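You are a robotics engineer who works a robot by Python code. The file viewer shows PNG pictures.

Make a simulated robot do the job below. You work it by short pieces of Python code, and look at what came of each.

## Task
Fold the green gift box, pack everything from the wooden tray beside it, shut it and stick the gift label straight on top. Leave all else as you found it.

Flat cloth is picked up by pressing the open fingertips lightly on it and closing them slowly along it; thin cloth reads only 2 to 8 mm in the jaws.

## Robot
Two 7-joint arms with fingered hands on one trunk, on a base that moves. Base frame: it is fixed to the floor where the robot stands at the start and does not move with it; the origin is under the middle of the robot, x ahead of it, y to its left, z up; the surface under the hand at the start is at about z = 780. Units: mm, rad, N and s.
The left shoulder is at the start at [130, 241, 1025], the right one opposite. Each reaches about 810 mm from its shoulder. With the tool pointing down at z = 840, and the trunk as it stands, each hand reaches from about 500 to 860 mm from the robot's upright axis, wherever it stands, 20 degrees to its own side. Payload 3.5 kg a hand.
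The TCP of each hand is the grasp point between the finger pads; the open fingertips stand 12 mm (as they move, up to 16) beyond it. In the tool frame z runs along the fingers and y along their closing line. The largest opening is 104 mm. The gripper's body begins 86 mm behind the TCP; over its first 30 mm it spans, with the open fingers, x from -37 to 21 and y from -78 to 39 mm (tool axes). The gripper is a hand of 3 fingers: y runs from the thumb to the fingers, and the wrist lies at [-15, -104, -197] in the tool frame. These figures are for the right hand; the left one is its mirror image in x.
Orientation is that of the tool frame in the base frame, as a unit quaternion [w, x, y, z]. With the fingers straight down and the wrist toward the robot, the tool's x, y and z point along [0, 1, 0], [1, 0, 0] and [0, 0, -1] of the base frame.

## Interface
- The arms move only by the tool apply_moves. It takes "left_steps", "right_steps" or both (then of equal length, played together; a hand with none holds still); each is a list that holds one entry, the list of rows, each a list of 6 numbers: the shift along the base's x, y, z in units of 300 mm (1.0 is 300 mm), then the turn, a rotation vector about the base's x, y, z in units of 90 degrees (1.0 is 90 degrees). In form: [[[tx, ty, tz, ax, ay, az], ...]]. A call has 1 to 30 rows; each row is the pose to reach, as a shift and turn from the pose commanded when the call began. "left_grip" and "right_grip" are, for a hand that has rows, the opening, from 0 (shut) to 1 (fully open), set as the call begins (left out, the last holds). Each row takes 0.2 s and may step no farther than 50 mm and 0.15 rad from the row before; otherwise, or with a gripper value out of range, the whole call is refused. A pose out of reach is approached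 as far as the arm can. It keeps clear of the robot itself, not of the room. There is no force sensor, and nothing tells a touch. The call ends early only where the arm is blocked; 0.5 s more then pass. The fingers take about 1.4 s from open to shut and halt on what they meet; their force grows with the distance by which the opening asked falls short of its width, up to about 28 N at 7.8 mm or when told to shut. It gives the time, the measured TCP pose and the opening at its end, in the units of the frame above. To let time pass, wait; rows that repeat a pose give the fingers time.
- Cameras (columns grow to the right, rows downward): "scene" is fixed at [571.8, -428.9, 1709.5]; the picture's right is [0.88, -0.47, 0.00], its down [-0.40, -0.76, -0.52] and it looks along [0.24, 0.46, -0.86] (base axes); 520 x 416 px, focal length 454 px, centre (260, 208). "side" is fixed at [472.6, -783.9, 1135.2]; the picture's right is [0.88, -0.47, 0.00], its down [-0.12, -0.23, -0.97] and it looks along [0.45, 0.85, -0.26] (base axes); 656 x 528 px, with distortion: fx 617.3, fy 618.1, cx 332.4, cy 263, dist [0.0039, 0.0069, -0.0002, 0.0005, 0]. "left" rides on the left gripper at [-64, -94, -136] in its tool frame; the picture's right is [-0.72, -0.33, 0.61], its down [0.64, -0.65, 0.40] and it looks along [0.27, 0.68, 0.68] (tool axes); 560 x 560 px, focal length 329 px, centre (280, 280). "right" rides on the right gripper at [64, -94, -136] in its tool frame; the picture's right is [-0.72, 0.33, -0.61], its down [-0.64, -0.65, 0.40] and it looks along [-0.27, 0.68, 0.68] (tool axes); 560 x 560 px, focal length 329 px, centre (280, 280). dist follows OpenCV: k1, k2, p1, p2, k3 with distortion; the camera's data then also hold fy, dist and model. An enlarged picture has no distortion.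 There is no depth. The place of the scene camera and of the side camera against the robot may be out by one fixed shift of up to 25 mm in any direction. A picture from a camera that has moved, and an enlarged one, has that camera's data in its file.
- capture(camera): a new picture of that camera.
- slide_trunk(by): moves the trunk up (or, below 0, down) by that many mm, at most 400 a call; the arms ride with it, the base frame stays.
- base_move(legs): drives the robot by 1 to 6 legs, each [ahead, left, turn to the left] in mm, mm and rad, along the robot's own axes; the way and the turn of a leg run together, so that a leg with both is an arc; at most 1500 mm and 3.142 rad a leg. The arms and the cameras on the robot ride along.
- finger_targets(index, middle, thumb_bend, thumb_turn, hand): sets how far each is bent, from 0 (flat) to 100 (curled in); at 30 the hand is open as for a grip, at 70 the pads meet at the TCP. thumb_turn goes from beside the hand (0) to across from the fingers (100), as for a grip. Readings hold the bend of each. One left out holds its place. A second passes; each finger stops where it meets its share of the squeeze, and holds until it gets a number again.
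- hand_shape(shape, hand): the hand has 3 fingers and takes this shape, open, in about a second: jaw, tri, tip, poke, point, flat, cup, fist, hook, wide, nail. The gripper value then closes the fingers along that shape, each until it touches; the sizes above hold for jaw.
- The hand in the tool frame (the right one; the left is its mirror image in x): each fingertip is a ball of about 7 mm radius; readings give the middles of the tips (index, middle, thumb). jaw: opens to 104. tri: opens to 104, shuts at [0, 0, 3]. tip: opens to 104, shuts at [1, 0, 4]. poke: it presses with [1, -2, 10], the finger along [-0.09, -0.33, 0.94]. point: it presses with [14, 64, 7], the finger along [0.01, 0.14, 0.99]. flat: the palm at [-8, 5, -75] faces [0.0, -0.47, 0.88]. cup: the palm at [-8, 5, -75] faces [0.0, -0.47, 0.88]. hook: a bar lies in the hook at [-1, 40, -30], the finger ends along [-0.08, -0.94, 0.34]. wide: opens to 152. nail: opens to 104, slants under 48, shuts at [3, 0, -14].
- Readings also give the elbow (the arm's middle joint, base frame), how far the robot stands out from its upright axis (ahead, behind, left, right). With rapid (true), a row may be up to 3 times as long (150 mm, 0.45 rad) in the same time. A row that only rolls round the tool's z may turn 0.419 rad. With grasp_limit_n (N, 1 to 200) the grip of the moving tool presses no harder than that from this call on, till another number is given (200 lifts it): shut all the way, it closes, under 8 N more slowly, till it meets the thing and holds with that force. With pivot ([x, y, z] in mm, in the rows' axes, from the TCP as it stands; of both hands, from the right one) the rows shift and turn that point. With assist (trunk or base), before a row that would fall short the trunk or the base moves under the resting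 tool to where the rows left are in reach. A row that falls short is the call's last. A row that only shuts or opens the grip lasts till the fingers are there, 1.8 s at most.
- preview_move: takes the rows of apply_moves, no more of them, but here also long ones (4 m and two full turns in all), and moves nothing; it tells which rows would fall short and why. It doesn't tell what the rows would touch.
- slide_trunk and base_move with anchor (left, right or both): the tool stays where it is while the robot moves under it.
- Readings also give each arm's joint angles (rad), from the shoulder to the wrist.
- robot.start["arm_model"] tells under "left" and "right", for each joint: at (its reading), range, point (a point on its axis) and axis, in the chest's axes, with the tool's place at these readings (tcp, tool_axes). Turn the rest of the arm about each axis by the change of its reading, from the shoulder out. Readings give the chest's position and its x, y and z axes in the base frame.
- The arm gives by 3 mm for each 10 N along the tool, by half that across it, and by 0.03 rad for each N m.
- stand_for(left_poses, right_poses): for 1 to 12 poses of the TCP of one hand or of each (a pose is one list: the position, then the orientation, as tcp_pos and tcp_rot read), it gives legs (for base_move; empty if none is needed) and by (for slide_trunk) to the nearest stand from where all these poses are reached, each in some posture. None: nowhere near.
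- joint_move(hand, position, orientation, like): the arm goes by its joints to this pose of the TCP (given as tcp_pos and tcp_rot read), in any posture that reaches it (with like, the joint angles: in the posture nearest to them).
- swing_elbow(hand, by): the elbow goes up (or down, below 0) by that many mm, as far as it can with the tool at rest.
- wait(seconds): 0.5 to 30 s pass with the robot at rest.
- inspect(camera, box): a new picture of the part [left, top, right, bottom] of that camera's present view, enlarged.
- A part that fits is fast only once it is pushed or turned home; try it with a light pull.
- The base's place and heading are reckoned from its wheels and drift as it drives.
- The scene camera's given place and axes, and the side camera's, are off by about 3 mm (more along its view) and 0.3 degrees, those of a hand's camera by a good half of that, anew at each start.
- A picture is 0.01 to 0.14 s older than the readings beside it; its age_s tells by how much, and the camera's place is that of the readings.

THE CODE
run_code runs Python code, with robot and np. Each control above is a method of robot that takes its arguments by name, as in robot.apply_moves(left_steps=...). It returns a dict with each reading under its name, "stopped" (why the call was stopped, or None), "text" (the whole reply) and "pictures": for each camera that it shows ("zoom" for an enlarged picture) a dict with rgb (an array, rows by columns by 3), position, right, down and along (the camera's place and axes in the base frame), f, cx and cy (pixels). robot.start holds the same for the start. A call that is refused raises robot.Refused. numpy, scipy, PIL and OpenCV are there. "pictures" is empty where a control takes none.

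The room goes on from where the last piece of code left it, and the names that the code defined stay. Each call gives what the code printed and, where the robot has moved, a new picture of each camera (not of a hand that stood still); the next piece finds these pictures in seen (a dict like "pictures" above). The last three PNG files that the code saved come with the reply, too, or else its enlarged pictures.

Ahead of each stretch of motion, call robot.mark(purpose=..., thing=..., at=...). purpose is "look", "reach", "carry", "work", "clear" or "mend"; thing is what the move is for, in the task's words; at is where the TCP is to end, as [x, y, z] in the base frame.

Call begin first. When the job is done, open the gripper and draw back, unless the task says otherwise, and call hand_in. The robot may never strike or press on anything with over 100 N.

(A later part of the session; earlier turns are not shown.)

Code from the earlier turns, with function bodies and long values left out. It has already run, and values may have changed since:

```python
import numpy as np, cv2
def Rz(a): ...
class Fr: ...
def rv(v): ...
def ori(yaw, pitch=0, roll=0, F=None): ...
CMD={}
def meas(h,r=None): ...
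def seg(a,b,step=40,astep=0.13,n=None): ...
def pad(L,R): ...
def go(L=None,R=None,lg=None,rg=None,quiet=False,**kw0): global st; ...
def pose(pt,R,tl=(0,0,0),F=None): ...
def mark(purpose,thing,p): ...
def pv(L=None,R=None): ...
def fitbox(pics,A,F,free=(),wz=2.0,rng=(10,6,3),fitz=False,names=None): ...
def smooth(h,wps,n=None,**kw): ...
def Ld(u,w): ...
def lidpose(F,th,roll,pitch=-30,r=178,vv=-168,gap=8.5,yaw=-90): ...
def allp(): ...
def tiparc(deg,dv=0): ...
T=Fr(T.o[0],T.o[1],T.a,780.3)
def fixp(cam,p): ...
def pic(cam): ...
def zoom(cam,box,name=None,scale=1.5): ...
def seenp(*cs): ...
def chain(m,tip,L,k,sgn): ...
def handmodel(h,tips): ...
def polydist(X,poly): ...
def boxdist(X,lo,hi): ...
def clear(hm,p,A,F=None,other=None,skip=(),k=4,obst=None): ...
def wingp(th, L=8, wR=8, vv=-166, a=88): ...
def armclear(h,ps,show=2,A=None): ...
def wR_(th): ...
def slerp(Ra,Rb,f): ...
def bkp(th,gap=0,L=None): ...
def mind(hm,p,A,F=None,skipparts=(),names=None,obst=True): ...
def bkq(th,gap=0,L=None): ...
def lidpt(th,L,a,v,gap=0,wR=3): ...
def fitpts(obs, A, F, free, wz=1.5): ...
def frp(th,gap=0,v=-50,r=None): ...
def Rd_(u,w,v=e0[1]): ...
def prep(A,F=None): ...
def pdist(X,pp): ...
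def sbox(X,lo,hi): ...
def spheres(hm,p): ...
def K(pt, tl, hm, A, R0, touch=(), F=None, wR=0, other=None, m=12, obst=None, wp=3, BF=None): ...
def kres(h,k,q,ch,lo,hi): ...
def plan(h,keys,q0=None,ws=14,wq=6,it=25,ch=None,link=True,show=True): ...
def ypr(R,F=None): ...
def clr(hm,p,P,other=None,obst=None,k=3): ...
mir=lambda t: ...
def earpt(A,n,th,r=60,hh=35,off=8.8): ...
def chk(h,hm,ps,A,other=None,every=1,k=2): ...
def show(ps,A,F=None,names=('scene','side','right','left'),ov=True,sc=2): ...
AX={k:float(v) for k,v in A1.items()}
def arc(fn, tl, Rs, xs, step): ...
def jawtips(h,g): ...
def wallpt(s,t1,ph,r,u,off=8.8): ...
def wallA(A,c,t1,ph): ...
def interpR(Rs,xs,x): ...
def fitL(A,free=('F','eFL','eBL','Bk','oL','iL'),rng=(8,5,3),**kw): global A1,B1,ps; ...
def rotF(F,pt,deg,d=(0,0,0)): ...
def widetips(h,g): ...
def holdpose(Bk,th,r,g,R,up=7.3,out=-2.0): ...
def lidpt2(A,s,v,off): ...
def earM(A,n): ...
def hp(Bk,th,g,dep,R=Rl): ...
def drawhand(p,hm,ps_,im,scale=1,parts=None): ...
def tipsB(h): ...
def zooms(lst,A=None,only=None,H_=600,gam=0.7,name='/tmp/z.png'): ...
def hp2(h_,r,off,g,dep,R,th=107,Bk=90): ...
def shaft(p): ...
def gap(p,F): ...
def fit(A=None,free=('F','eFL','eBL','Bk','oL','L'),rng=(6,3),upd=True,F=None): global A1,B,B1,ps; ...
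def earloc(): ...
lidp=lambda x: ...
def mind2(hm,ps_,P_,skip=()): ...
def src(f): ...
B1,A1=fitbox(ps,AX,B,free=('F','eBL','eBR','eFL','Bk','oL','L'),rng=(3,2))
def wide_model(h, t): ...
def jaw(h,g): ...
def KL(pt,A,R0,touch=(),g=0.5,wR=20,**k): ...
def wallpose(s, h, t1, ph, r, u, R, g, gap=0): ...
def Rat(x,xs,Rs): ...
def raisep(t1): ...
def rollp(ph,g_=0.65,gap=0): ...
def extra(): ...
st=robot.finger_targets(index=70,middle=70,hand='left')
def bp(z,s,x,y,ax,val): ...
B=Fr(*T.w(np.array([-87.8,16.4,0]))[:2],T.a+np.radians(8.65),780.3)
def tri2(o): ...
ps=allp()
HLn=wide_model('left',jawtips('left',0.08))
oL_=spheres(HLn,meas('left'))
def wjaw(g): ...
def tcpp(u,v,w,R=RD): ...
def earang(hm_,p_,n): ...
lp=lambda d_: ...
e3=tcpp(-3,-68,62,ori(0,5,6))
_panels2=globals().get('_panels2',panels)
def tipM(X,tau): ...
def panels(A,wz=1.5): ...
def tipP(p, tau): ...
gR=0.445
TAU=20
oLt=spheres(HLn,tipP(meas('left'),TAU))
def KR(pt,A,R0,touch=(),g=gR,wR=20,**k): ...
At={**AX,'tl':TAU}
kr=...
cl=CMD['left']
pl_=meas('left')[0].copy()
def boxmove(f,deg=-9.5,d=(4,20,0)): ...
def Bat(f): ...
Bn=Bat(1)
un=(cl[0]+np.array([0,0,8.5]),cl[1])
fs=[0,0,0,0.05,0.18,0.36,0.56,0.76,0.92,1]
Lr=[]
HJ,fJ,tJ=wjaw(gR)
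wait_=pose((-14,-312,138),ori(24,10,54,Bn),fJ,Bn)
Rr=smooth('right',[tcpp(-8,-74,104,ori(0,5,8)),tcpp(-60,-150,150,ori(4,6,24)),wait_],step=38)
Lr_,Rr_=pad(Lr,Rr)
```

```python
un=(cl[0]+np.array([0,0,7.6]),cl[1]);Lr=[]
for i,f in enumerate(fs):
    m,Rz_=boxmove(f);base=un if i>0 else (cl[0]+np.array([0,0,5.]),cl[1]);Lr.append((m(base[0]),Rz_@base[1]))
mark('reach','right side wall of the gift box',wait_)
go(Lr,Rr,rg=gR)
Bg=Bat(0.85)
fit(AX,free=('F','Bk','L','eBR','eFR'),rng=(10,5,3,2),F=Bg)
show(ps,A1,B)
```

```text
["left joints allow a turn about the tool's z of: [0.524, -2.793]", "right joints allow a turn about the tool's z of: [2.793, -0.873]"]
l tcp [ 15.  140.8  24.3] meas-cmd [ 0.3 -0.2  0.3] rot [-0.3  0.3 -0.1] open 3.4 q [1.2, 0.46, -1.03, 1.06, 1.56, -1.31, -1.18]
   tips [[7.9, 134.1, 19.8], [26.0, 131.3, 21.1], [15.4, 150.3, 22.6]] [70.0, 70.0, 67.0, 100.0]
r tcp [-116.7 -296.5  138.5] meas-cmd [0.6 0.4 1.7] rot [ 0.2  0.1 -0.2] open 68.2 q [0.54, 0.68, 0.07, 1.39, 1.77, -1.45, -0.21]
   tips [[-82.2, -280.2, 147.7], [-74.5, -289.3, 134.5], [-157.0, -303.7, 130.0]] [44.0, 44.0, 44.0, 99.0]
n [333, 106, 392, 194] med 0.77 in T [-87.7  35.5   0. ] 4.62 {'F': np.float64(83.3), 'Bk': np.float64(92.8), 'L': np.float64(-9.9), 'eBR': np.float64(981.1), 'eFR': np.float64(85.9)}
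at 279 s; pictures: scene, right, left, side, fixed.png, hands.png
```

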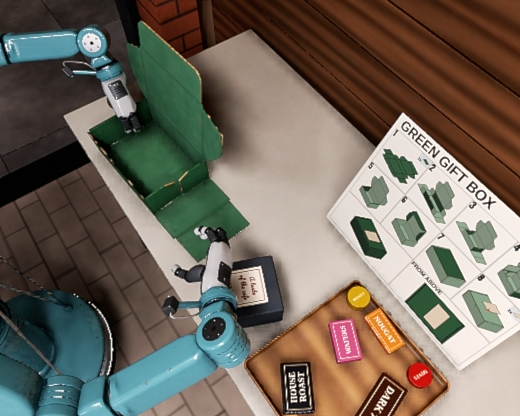

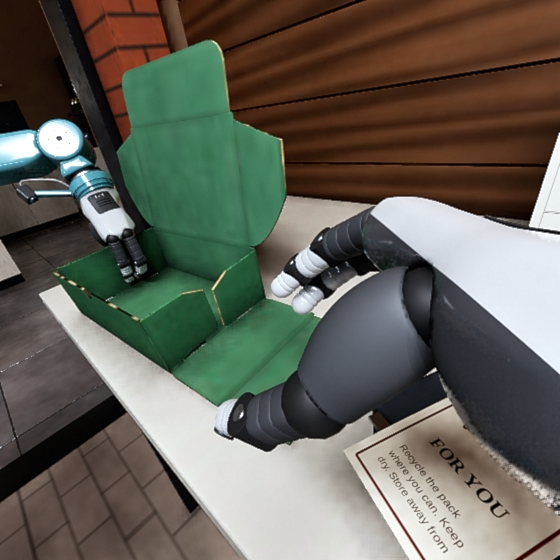

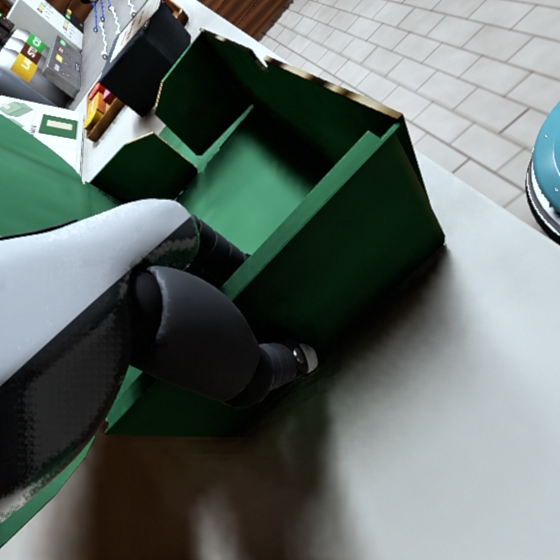

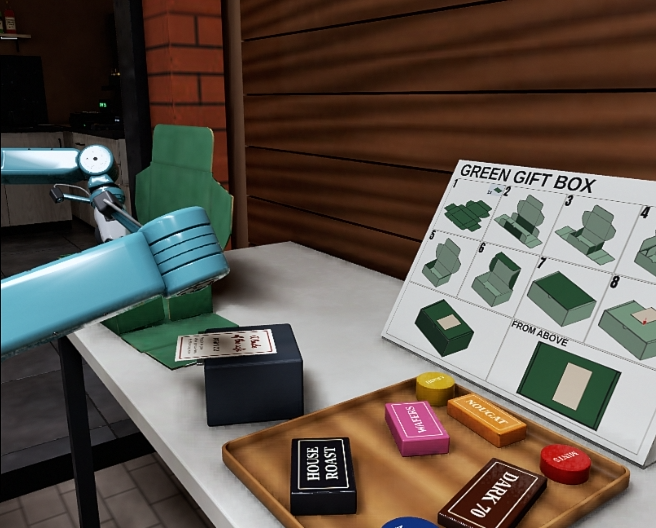

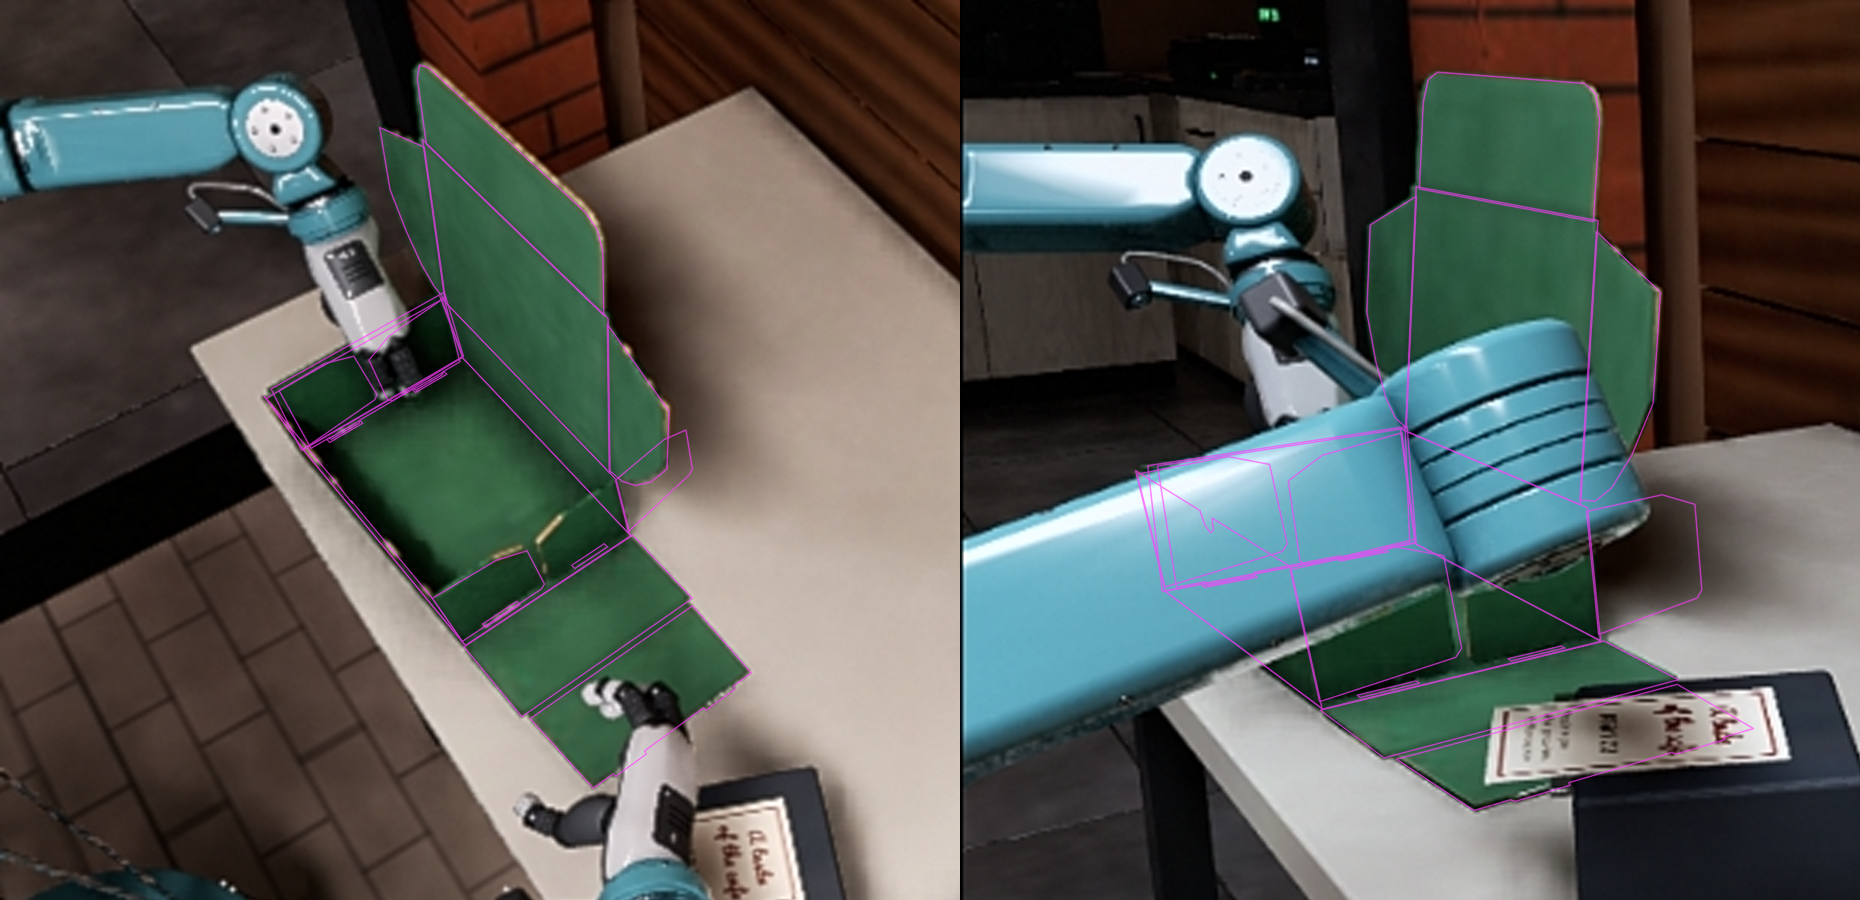

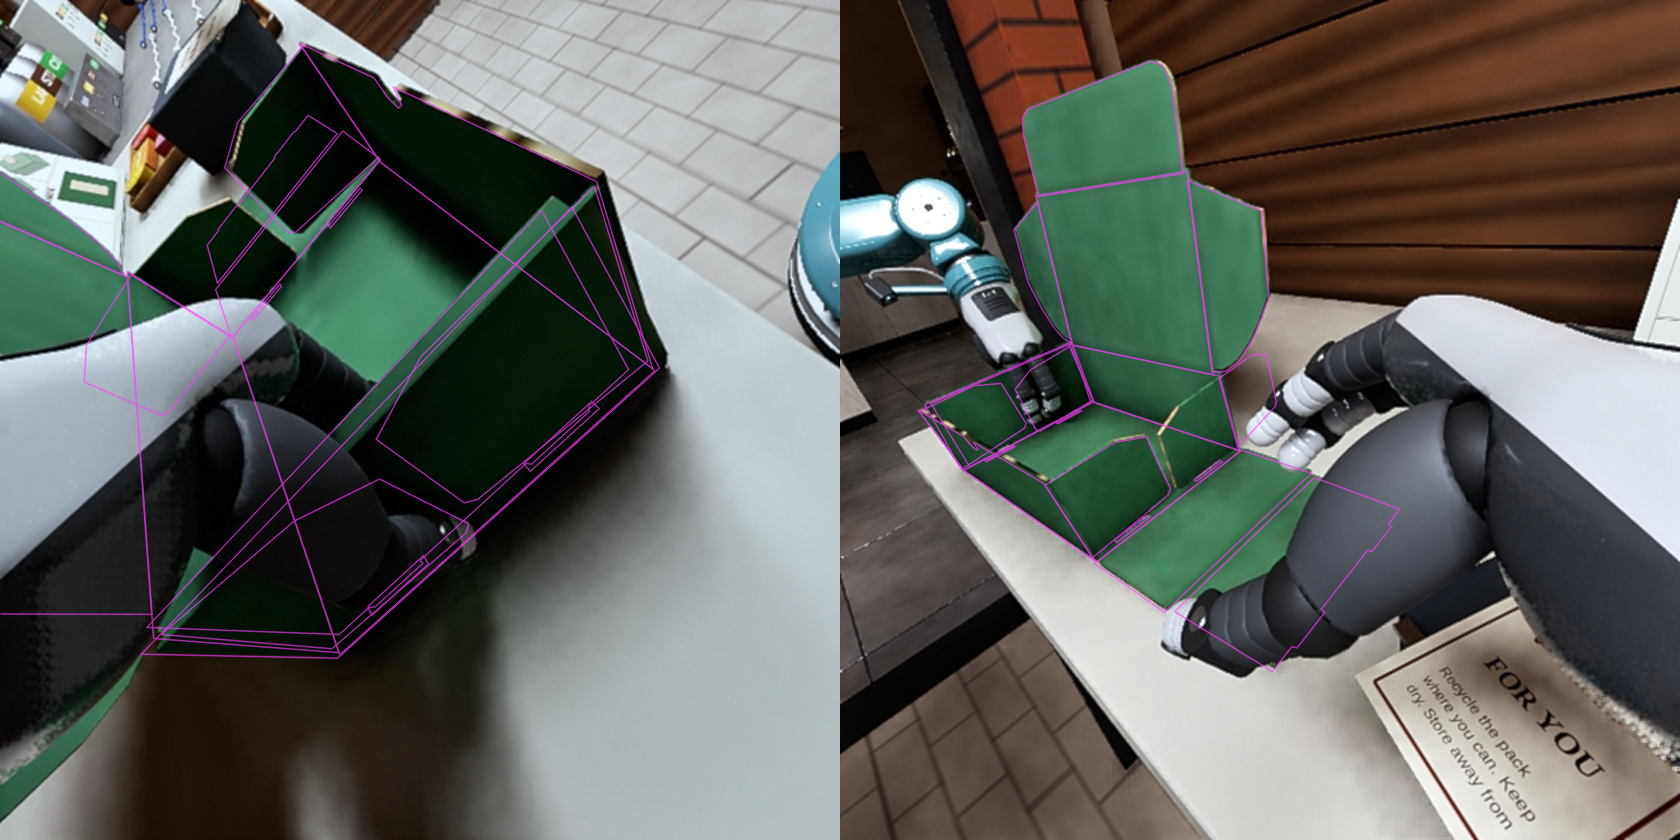

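```python
AX.update(F=83.5,Bk=91,L=-8.5,eFR=86,eBR=87)
print(np.round(tipsB('right')),np.round(tipsB('left'),1),ypr(CMD['left'][1]))
for t_ in(10,15,20,25): print(t_,clr(HJ,meas('right'),prep({**AX,'tl':t_}),k=1))
cl=CMD['left'];pl_=meas('left')[0]
Rz_=Rz(np.radians(3.5));base=(pl_+Rz_@(cl[0]-pl_)+np.array([0,0,-6.5]),Rz_@cl[1]);LB=base
Lr=[(cl[0]+np.array([0,0,-3.]),slerp(cl[1],base[1],0.6)),base]+[tipP(base,t) for t in(3,7,12,17,21,23)]
print(pv(L=Lr))
mark('work','gift box',Lr[-1])
go(L=Lr)
ps=allp()
for t_ in(14,20):
    Bq,Aq=fitbox(ps,{**AX,'tl':t_},B,free=('tl','L'),rng=(14,8,4,2))
show(ps,Aq,Bq)
```

```text
[[ -63. -302.  148.]
 [ -55. -311.  135.]
 [-136. -331.  130.]] [[ -1.7 117.3  19.8]
 [ 16.5 115.7  21.1]
 [  4.7 134.   22.6]] [-95, -4, 0]
10 label/th3:43
15 iR/mid3:27
20 iR/idx3:23
25 label/th3:43
ok
["left joints allow a turn about the tool's z of: [0.349, -3.84]"]
l tcp [  6.4 130.8  22.1] meas-cmd [ 1.7 -0.9  4.7] rot [-0.  -0.1  0.1] open 5.5 q [1.05, 0.51, -0.82, 0.93, 1.87, -1.28, -1.49]
   tips [[-0.7, 120.6, 21.7], [15.9, 119.5, 21.4], [5.1, 137.9, 18.9]] [68.0, 67.0, 67.0, 100.0]
r tcp [ -96.3 -320.   137.7] meas-cmd [0.4 1.4 0.9] rot [ 0.2  0.1 -0.2] open 68.2 q [0.54, 0.68, 0.07, 1.39, 1.77, -1.45, -0.21]
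   tips [[-63.0, -301.3, 146.9], [-54.7, -309.9, 133.7], [-136.0, -329.9, 129.2]] [44.0, 44.0, 44.0, 99.0]
n [263, 99, 364, 142] med 0.87 in T [-92.7  38.5   0. ] 3.43 {'tl': np.float64(7.0), 'L': np.float64(-9.2)}
n [172, 68, 282, 67] med 1.19 in T [-97.8  34.5   0. ] 0.77 {'tl': np.float64(19.5), 'L': np.float64(-11.8)}
at 281 s; pictures: scene, left, side, fixed.png, hands.png
```

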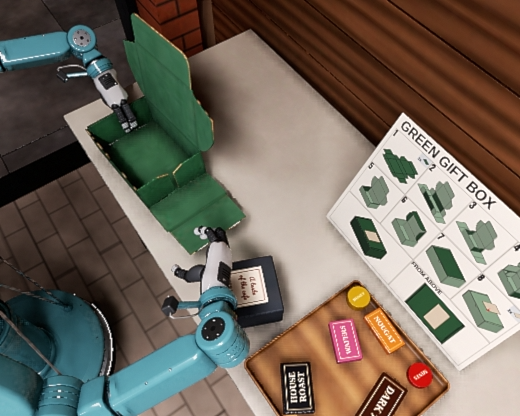

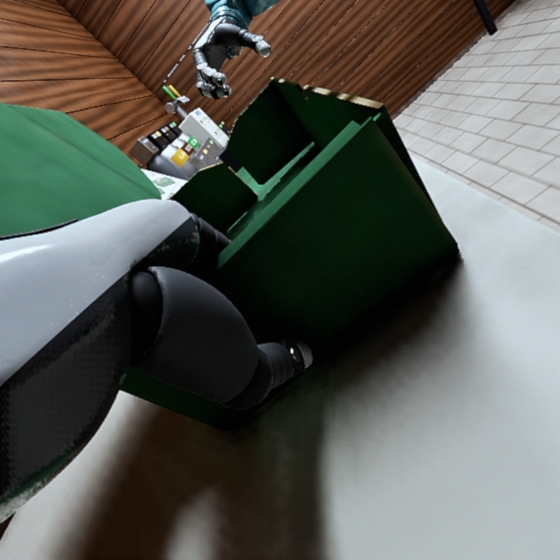

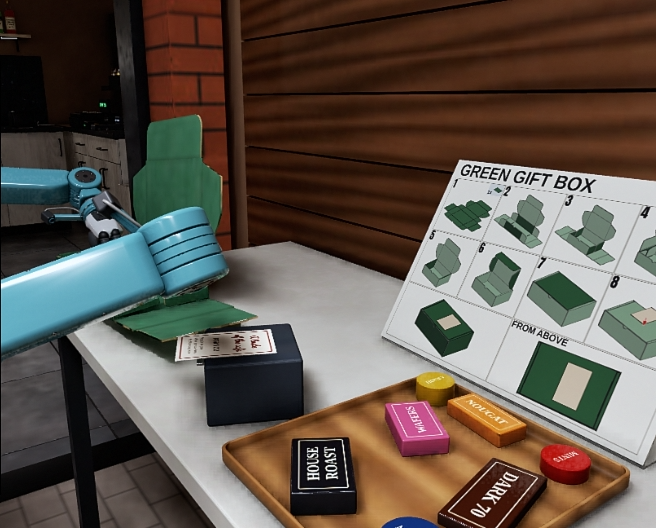

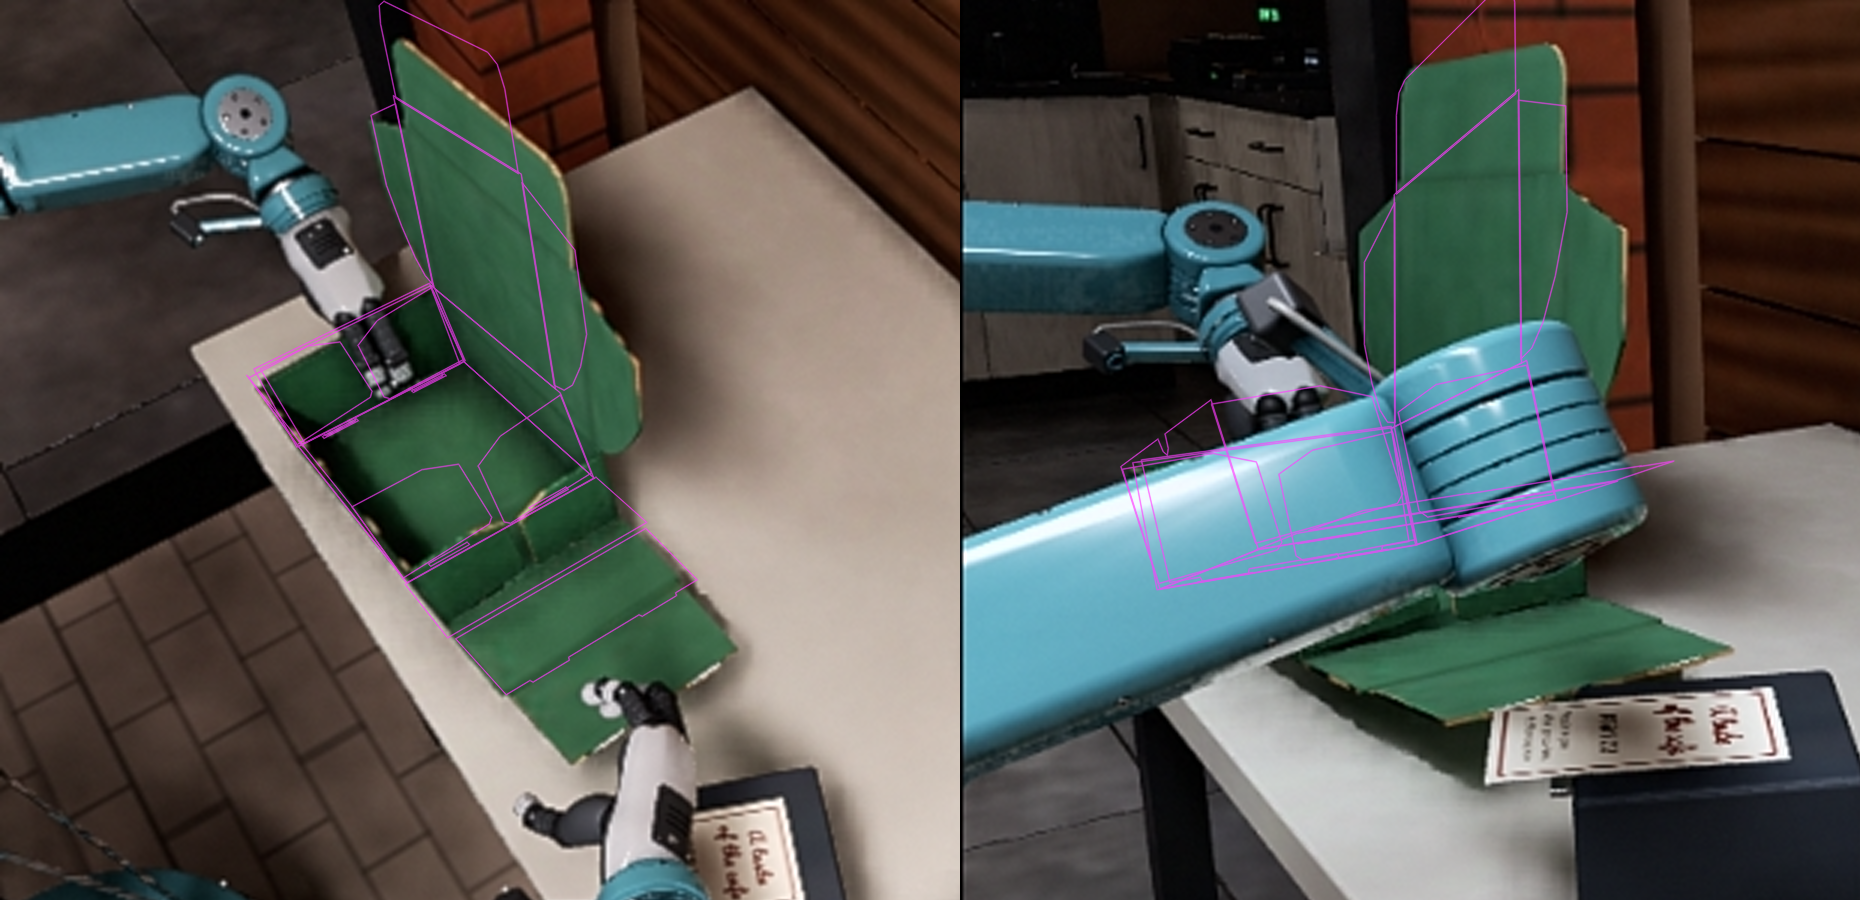

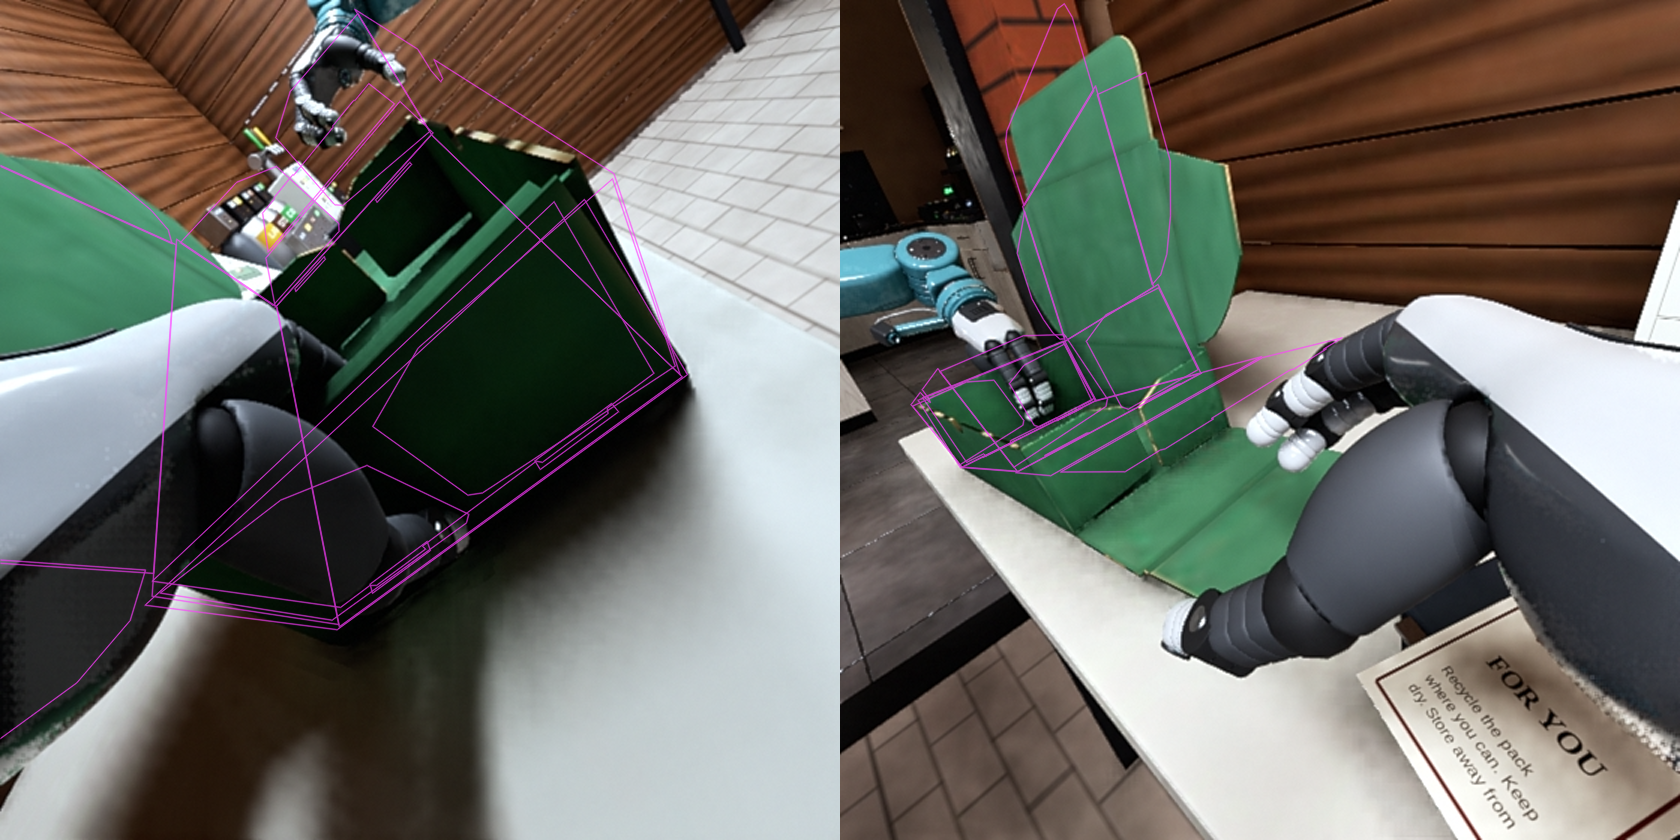

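```python
ps=allp();Bq,Aq=fitbox(ps,{**AX,'tl':7},B,free=('tl','L'),rng=(6,3,2))
B=Fr(Bq.o[0],Bq.o[1],Bq.a,780.3)
cl=CMD['left'];c0=B.l(cl[0])
def lp2(dv,dw,rot): return (B.w(c0+[0,dv,dw]),rv(B.R@np.array([-np.radians(rot),0,0]))@cl[1])
Lr=[lp2(0,-3,1),lp2(2,-4.5,4),lp2(4,-4.5,7),lp2(5.5,-4.5,9)]
print(pv(L=Lr))
go(L=Lr);print(st['left_fingertips'])
ps=allp()
for t_ in(12,17,22):
    Bq,Aq=fitbox(ps,{**AX,'tl':t_},B,free=('tl','L'),rng=(10,6,3,2))
```

```text
n [320, 157, 388, 183] med 0.79 in T [-91.7  39.8  -0. ] 3.79 {'tl': np.float64(5.4), 'L': np.float64(-8.0)}
ok
["left joints allow a turn about the tool's z of: [0.175, -0.873]"]
l tcp [ 10.8 132.1  22.7] meas-cmd [ 4.3 -0.6  9.8] rot [-0.7 -0.2 -0.1] open 6.3 q [1.02, 0.47, -0.73, 0.75, 1.99, -1.37, -1.68]
   tips [[4.2, 120.4, 23.7], [21.8, 120.0, 24.7], [9.5, 137.6, 18.5]] [67.0, 67.0, 67.0, 100.0]
r tcp [ -88.1 -326.   137.7] meas-cmd [0.2 1.4 0.9] rot [ 0.2  0.1 -0.2] open 68.2 q [0.54, 0.68, 0.07, 1.39, 1.77, -1.45, -0.21]
   tips [[-55.1, -306.9, 146.9], [-46.7, -315.3, 133.7], [-127.7, -336.5, 129.2]] [44.0, 44.0, 44.0, 99.0]
[[-6.6, 10.8, 4.7], [11.0, 11.5, 4.1], [-1.4, -6.8, 1.0]]
n [299, 159, 405, 150] med 0.75 in T [-91.4  40.6  -0. ] 3.81 {'tl': np.float64(15.7), 'L': np.float64(-7.7)}
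n [332, 150, 405, 149] med 0.77 in T [-91.6  39.4   0. ] 3.77 {'tl': np.float64(16.1), 'L': np.float64(-7.9)}
n [332, 149, 405, 149] med 0.76 in T [-91.6  39.4   0. ] 3.77 {'tl': np.float64(16.1), 'L': np.float64(-7.9)}
at 282 s; pictures: scene, left, side
```

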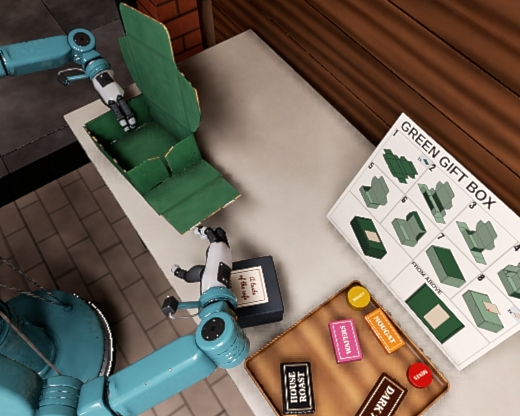

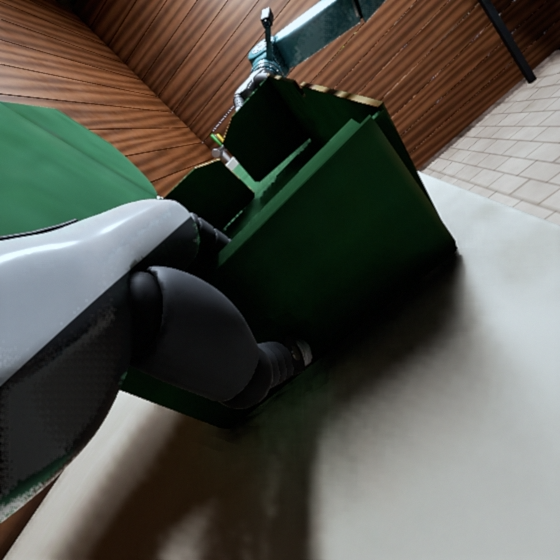

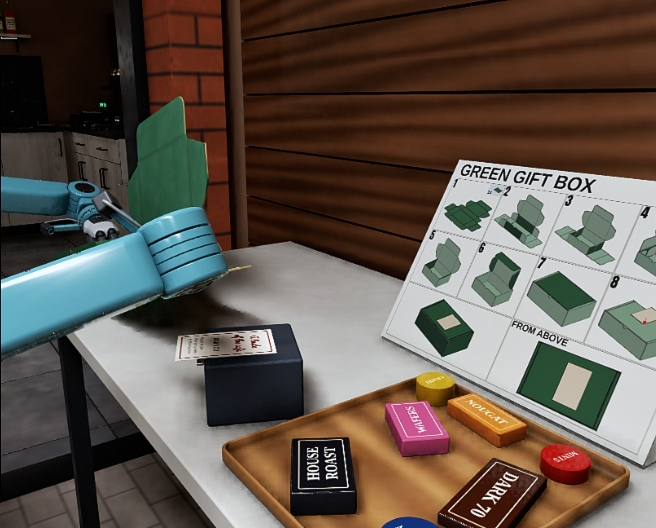

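```python
B=Fr(Bq.o[0],Bq.o[1],Bq.a,780.3);TAU=16;At={**AX,'tl':TAU}
oLt=spheres(HLn,meas('left'))
def fpos(dist,ang_,u): return np.array([u,-127.5-dist*np.cos(np.radians(ang_)),1.5+dist*np.sin(np.radians(ang_))])
kr=[KR((-30,-303,98),At,ori(24,10,58)),KR(tipM(wallpt(-1,0,0,58,-22,14),TAU),At,ori(26,14,64),('iR',),m=10)]
for tau,t1,r,R0 in((8,26,58,ori(33,28,58)),(0,48,58,ori(40,36,50)),(0,68,58,ori(48,44,42)),(0,90,58,ori(62,48,25))):
    kr.append(KR(tipM(wallpt(-1,t1,0,r,-12,11),tau),{**AX,'oR':t1,'tl':tau},R0,('iR',)))
for ph,r,g_,R0 in((45,53,gR,ori(75,48,10)),(90,52,gR,ori(84,37,0)),(130,55,gR,ori(87,17,0)),(178,56,0.07,ori(88,0,0))):
    kr.append(KR(wallpt(-1,90,ph,r,-2),wallA(AX,'R',90,ph),R0,('iR',),g=g_,wR=100))
pr=plan('right',kr)
```

```text
0 [ -30. -303.   98.] ypr [19, 1, 58] e0 [ 0.7  0.7 -0.1  1.2  1.8 -1.4 -0.2] label/th2:10 iR/idx3:16 stand/mid1:25
1 [ -22. -259.   98.] ypr [22, 10, 62] e1 [ 0.7  0.6 -0.2  1.1  1.9 -1.4 -0.4] iR/idx2:-9 stand/wrist:9 label/flange:12
2 [ -12. -250.  108.] ypr [29, 19, 57] e4 [ 0.8  0.5 -0.1  0.9  1.9 -1.5 -0.6] iR/idx2:-8 stand/wrist:9 label/wrist:17
3 [ -12. -232.  101.] ypr [39, 27, 46] e3 [ 0.8  0.5 -0.2  0.9  1.8 -1.5 -0.8] iR/idx2:-5 stand/wrist:8 label/wrist:17
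4 [ -12. -192.  131.] ypr [49, 39, 38] e1 [ 0.8  0.4 -0.1  0.9  1.9 -1.6 -1. ] iR/idx3:-1 stand/wrist:11 label/wrist:17
5 [ -12. -138.  145.] ypr [62, 46, 25] e0 [ 0.8  0.3 -0.2  1.   1.9 -1.5 -1.2] iR/idx3:1 stand/wrist:19 label/wrist:20
6 [ -2. -94. 131.] ypr [75, 47, 10] e0 [ 0.9  0.2 -0.2  0.9  1.8 -1.5 -1.4] iR/mid3:-0 oR/th3:12 stand/wrist:14
7 [ -2. -71.  95.] ypr [85, 34, 0] e2 [ 0.9  0.2 -0.4  1.   1.7 -1.4 -1.4] iR/mid3:-0 oR/th3:3 eFR/th3:6
8 [ -2. -74.  55.] ypr [87, 17, 0] e0 [ 1.   0.3 -0.6  1.   1.5 -1.4 -1.3] iR/mid3:-0 oR/th2:11 eFR/th2:14
9 [  -2. -111.   26.] ypr [89, 5, 0] e4 [ 1.1  0.2 -0.7  1.   1.4 -1.4 -1.3] oR/th2:-3 eFR/th2:-0 iR/mid3:-0
at 282 s; pictures: none, as the robot has not moved
```

```python
R1=smooth('right',[pr[0],pr[1]],step=22)
chk('right',HJ,R1,At,k=3)
Lf=pose((8,121.3,12.5),ori(-90,-6,0))
L2=seg(CMD['left'],Lf,n=6)
R2=seg(pr[1],pr[2],n=3)+seg(pr[2],pr[3],n=3)
print(pv(R=R1+R2),pv(L=L2))
mark('reach','right side wall of the gift box',pr[1])
go(R=R1)
zs=zooms([('right',[130,100,460,430]),('side',[90,150,300,380])],H_=600,gam=0.6,name='/tmp/z22.png')
```

```text
r 0 [ -82. -325.  127.] iR/idx3:21 label/th2:33 stand/mid3:39
  r 1 [ -72. -321.  111.] iR/idx3:13 label/th2:17 stand/mid1:33
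  r 2 [ -64. -307.  101.] iR/idx3:5 label/th2:11 stand/mid1:31
  r 3 [ -60. -288.   98.] iR/idx2:-6 label/palm:17 stand/wrist:18
  r 4 [ -58. -280.   96.] iR/idx2:-9 stand/wrist:9 label/flange:12
ok ok
["right joints allow a turn about the tool's z of: [2.443, -0.524]"]
l tcp [  8.5 132.3  20.8] meas-cmd [ 2.1 -0.8  7.9] rot [-0.7 -0.2 -0.1] open 6.2 q [1.02, 0.47, -0.73, 0.75, 1.99, -1.37, -1.69]
   tips [[1.8, 120.6, 21.8], [19.4, 120.2, 22.8], [7.1, 137.8, 16.6]] [66.0, 67.0, 67.0, 100.0]
r tcp [ -58.  -279.7   95.3] meas-cmd [ 0.2 -0.1 -1. ] rot [ 0.   0.1 -0.3] open 68.2 q [0.69, 0.52, -0.04, 1.07, 1.77, -1.5, -0.35]
   tips [[-26.0, -259.4, 105.4], [-17.8, -265.4, 90.8], [-97.2, -292.1, 87.4]] [44.0, 44.0, 44.0, 99.0]
at 284 s; pictures: scene, right, side, z22.png
```

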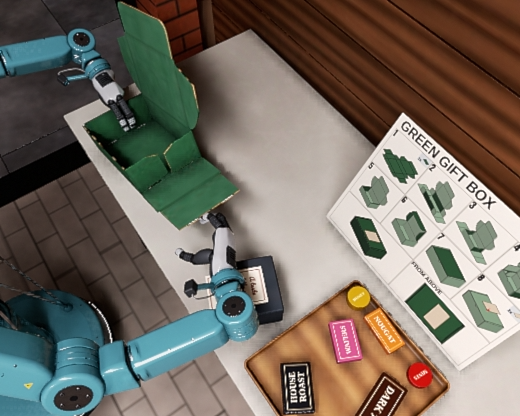

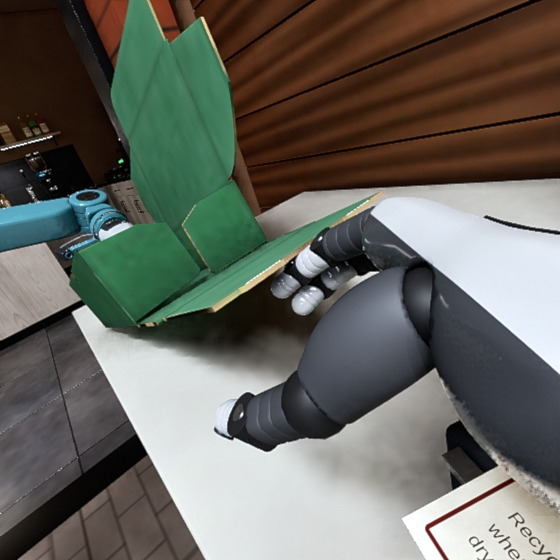

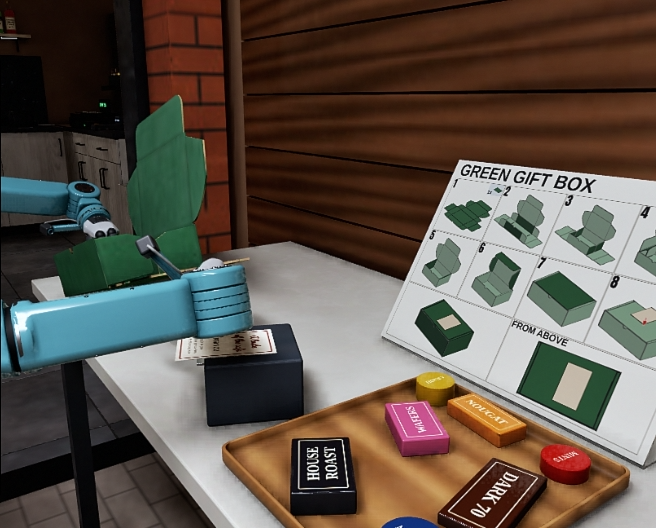

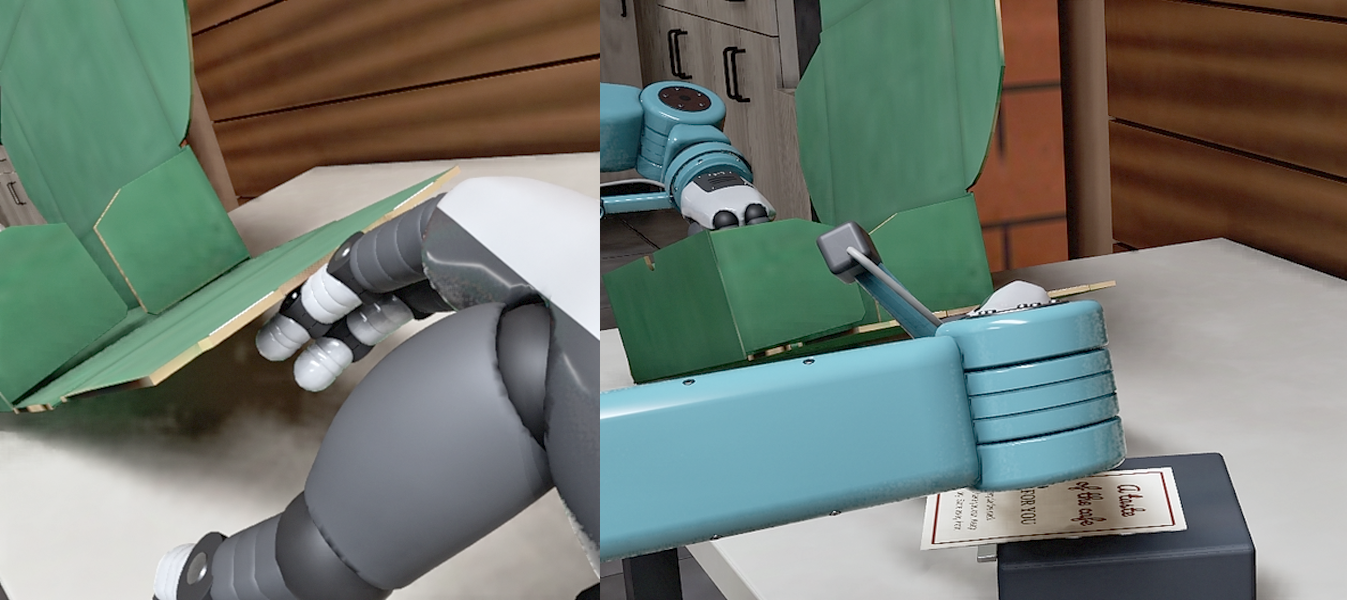

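```python
mid=pose((-14,-238,104),pr[2][1],fJ);end=pose((-12,-222,108),slerp(pr[3][1],pr[4][1],0.2),fJ)
R2=seg(CMD['right'],mid,n=3)+seg(mid,end,n=4)
L2=seg(CMD['left'],pose((8,121.3,11.5),ori(-90,-6,0)),n=7)
for p_ in R2: print(np.round(B.l(p_[0]+p_[1]@fJ)),clr(HJ,p_,[],k=2))
mark('work','right side wall of the gift box',end)
go(L2,R2)
ps=allp();Bq,Aq=fitbox(ps,{**AX,'tl':1,'oR':54,'iR':3},B,free=('tl','L','oR','iR'),rng=(10,6,3,2))
show(ps,Aq,Bq)
```

```text
[ -19. -252.  100.] stand/wrist:7 label/wrist:10
[ -17. -245.  102.] stand/wrist:5 label/wrist:9
[ -14. -238.  104.] stand/wrist:4 label/wrist:9
[ -13. -234.  105.] stand/wrist:5 label/wrist:10
[ -13. -230.  106.] stand/wrist:7 label/wrist:12
[ -12. -226.  107.] stand/wrist:8 label/wrist:15
[ -12. -222.  108.] stand/wrist:9 label/wrist:17
["left joints allow a turn about the tool's z of: [0.524, -3.316]", "right joints allow a turn about the tool's z of: [2.967, -0.349]"]
l tcp [  9.9 121.4  20.8] meas-cmd [1.9 0.1 9.3] rot [-0.5 -0.2 -0.1] open 6.3 q [1.21, 0.48, -1.08, 1.09, 1.54, -1.26, -1.1]
   tips [[2.8, 115.5, 18.1], [20.8, 115.7, 18.1], [8.5, 135.2, 19.0]] [71.0, 71.0, 66.0, 100.0]
r tcp [ -39.4 -251.4   94.2] meas-cmd [ 0.  -1.7  0.3] rot [ 0.  -0.2 -0. ] open 68.6 q [0.83, 0.43, -0.08, 0.9, 1.75, -1.59, -0.88]
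   tips [[-19.5, -224.1, 114.1], [-4.8, -228.4, 105.2], [-68.0, -272.6, 72.3]] [44.0, 44.0, 44.0, 99.0]
n [258, 135, 397, 215] med 0.81 in T [-92.3  40.6   0. ] 3.85 {'tl': np.float64(7.3), 'L': np.float64(-8.2), 'oR': np.float64(28.8), 'iR': np.float64(22.8)}
at 286 s; pictures: scene, right, left, side, fixed.png, hands.png
```

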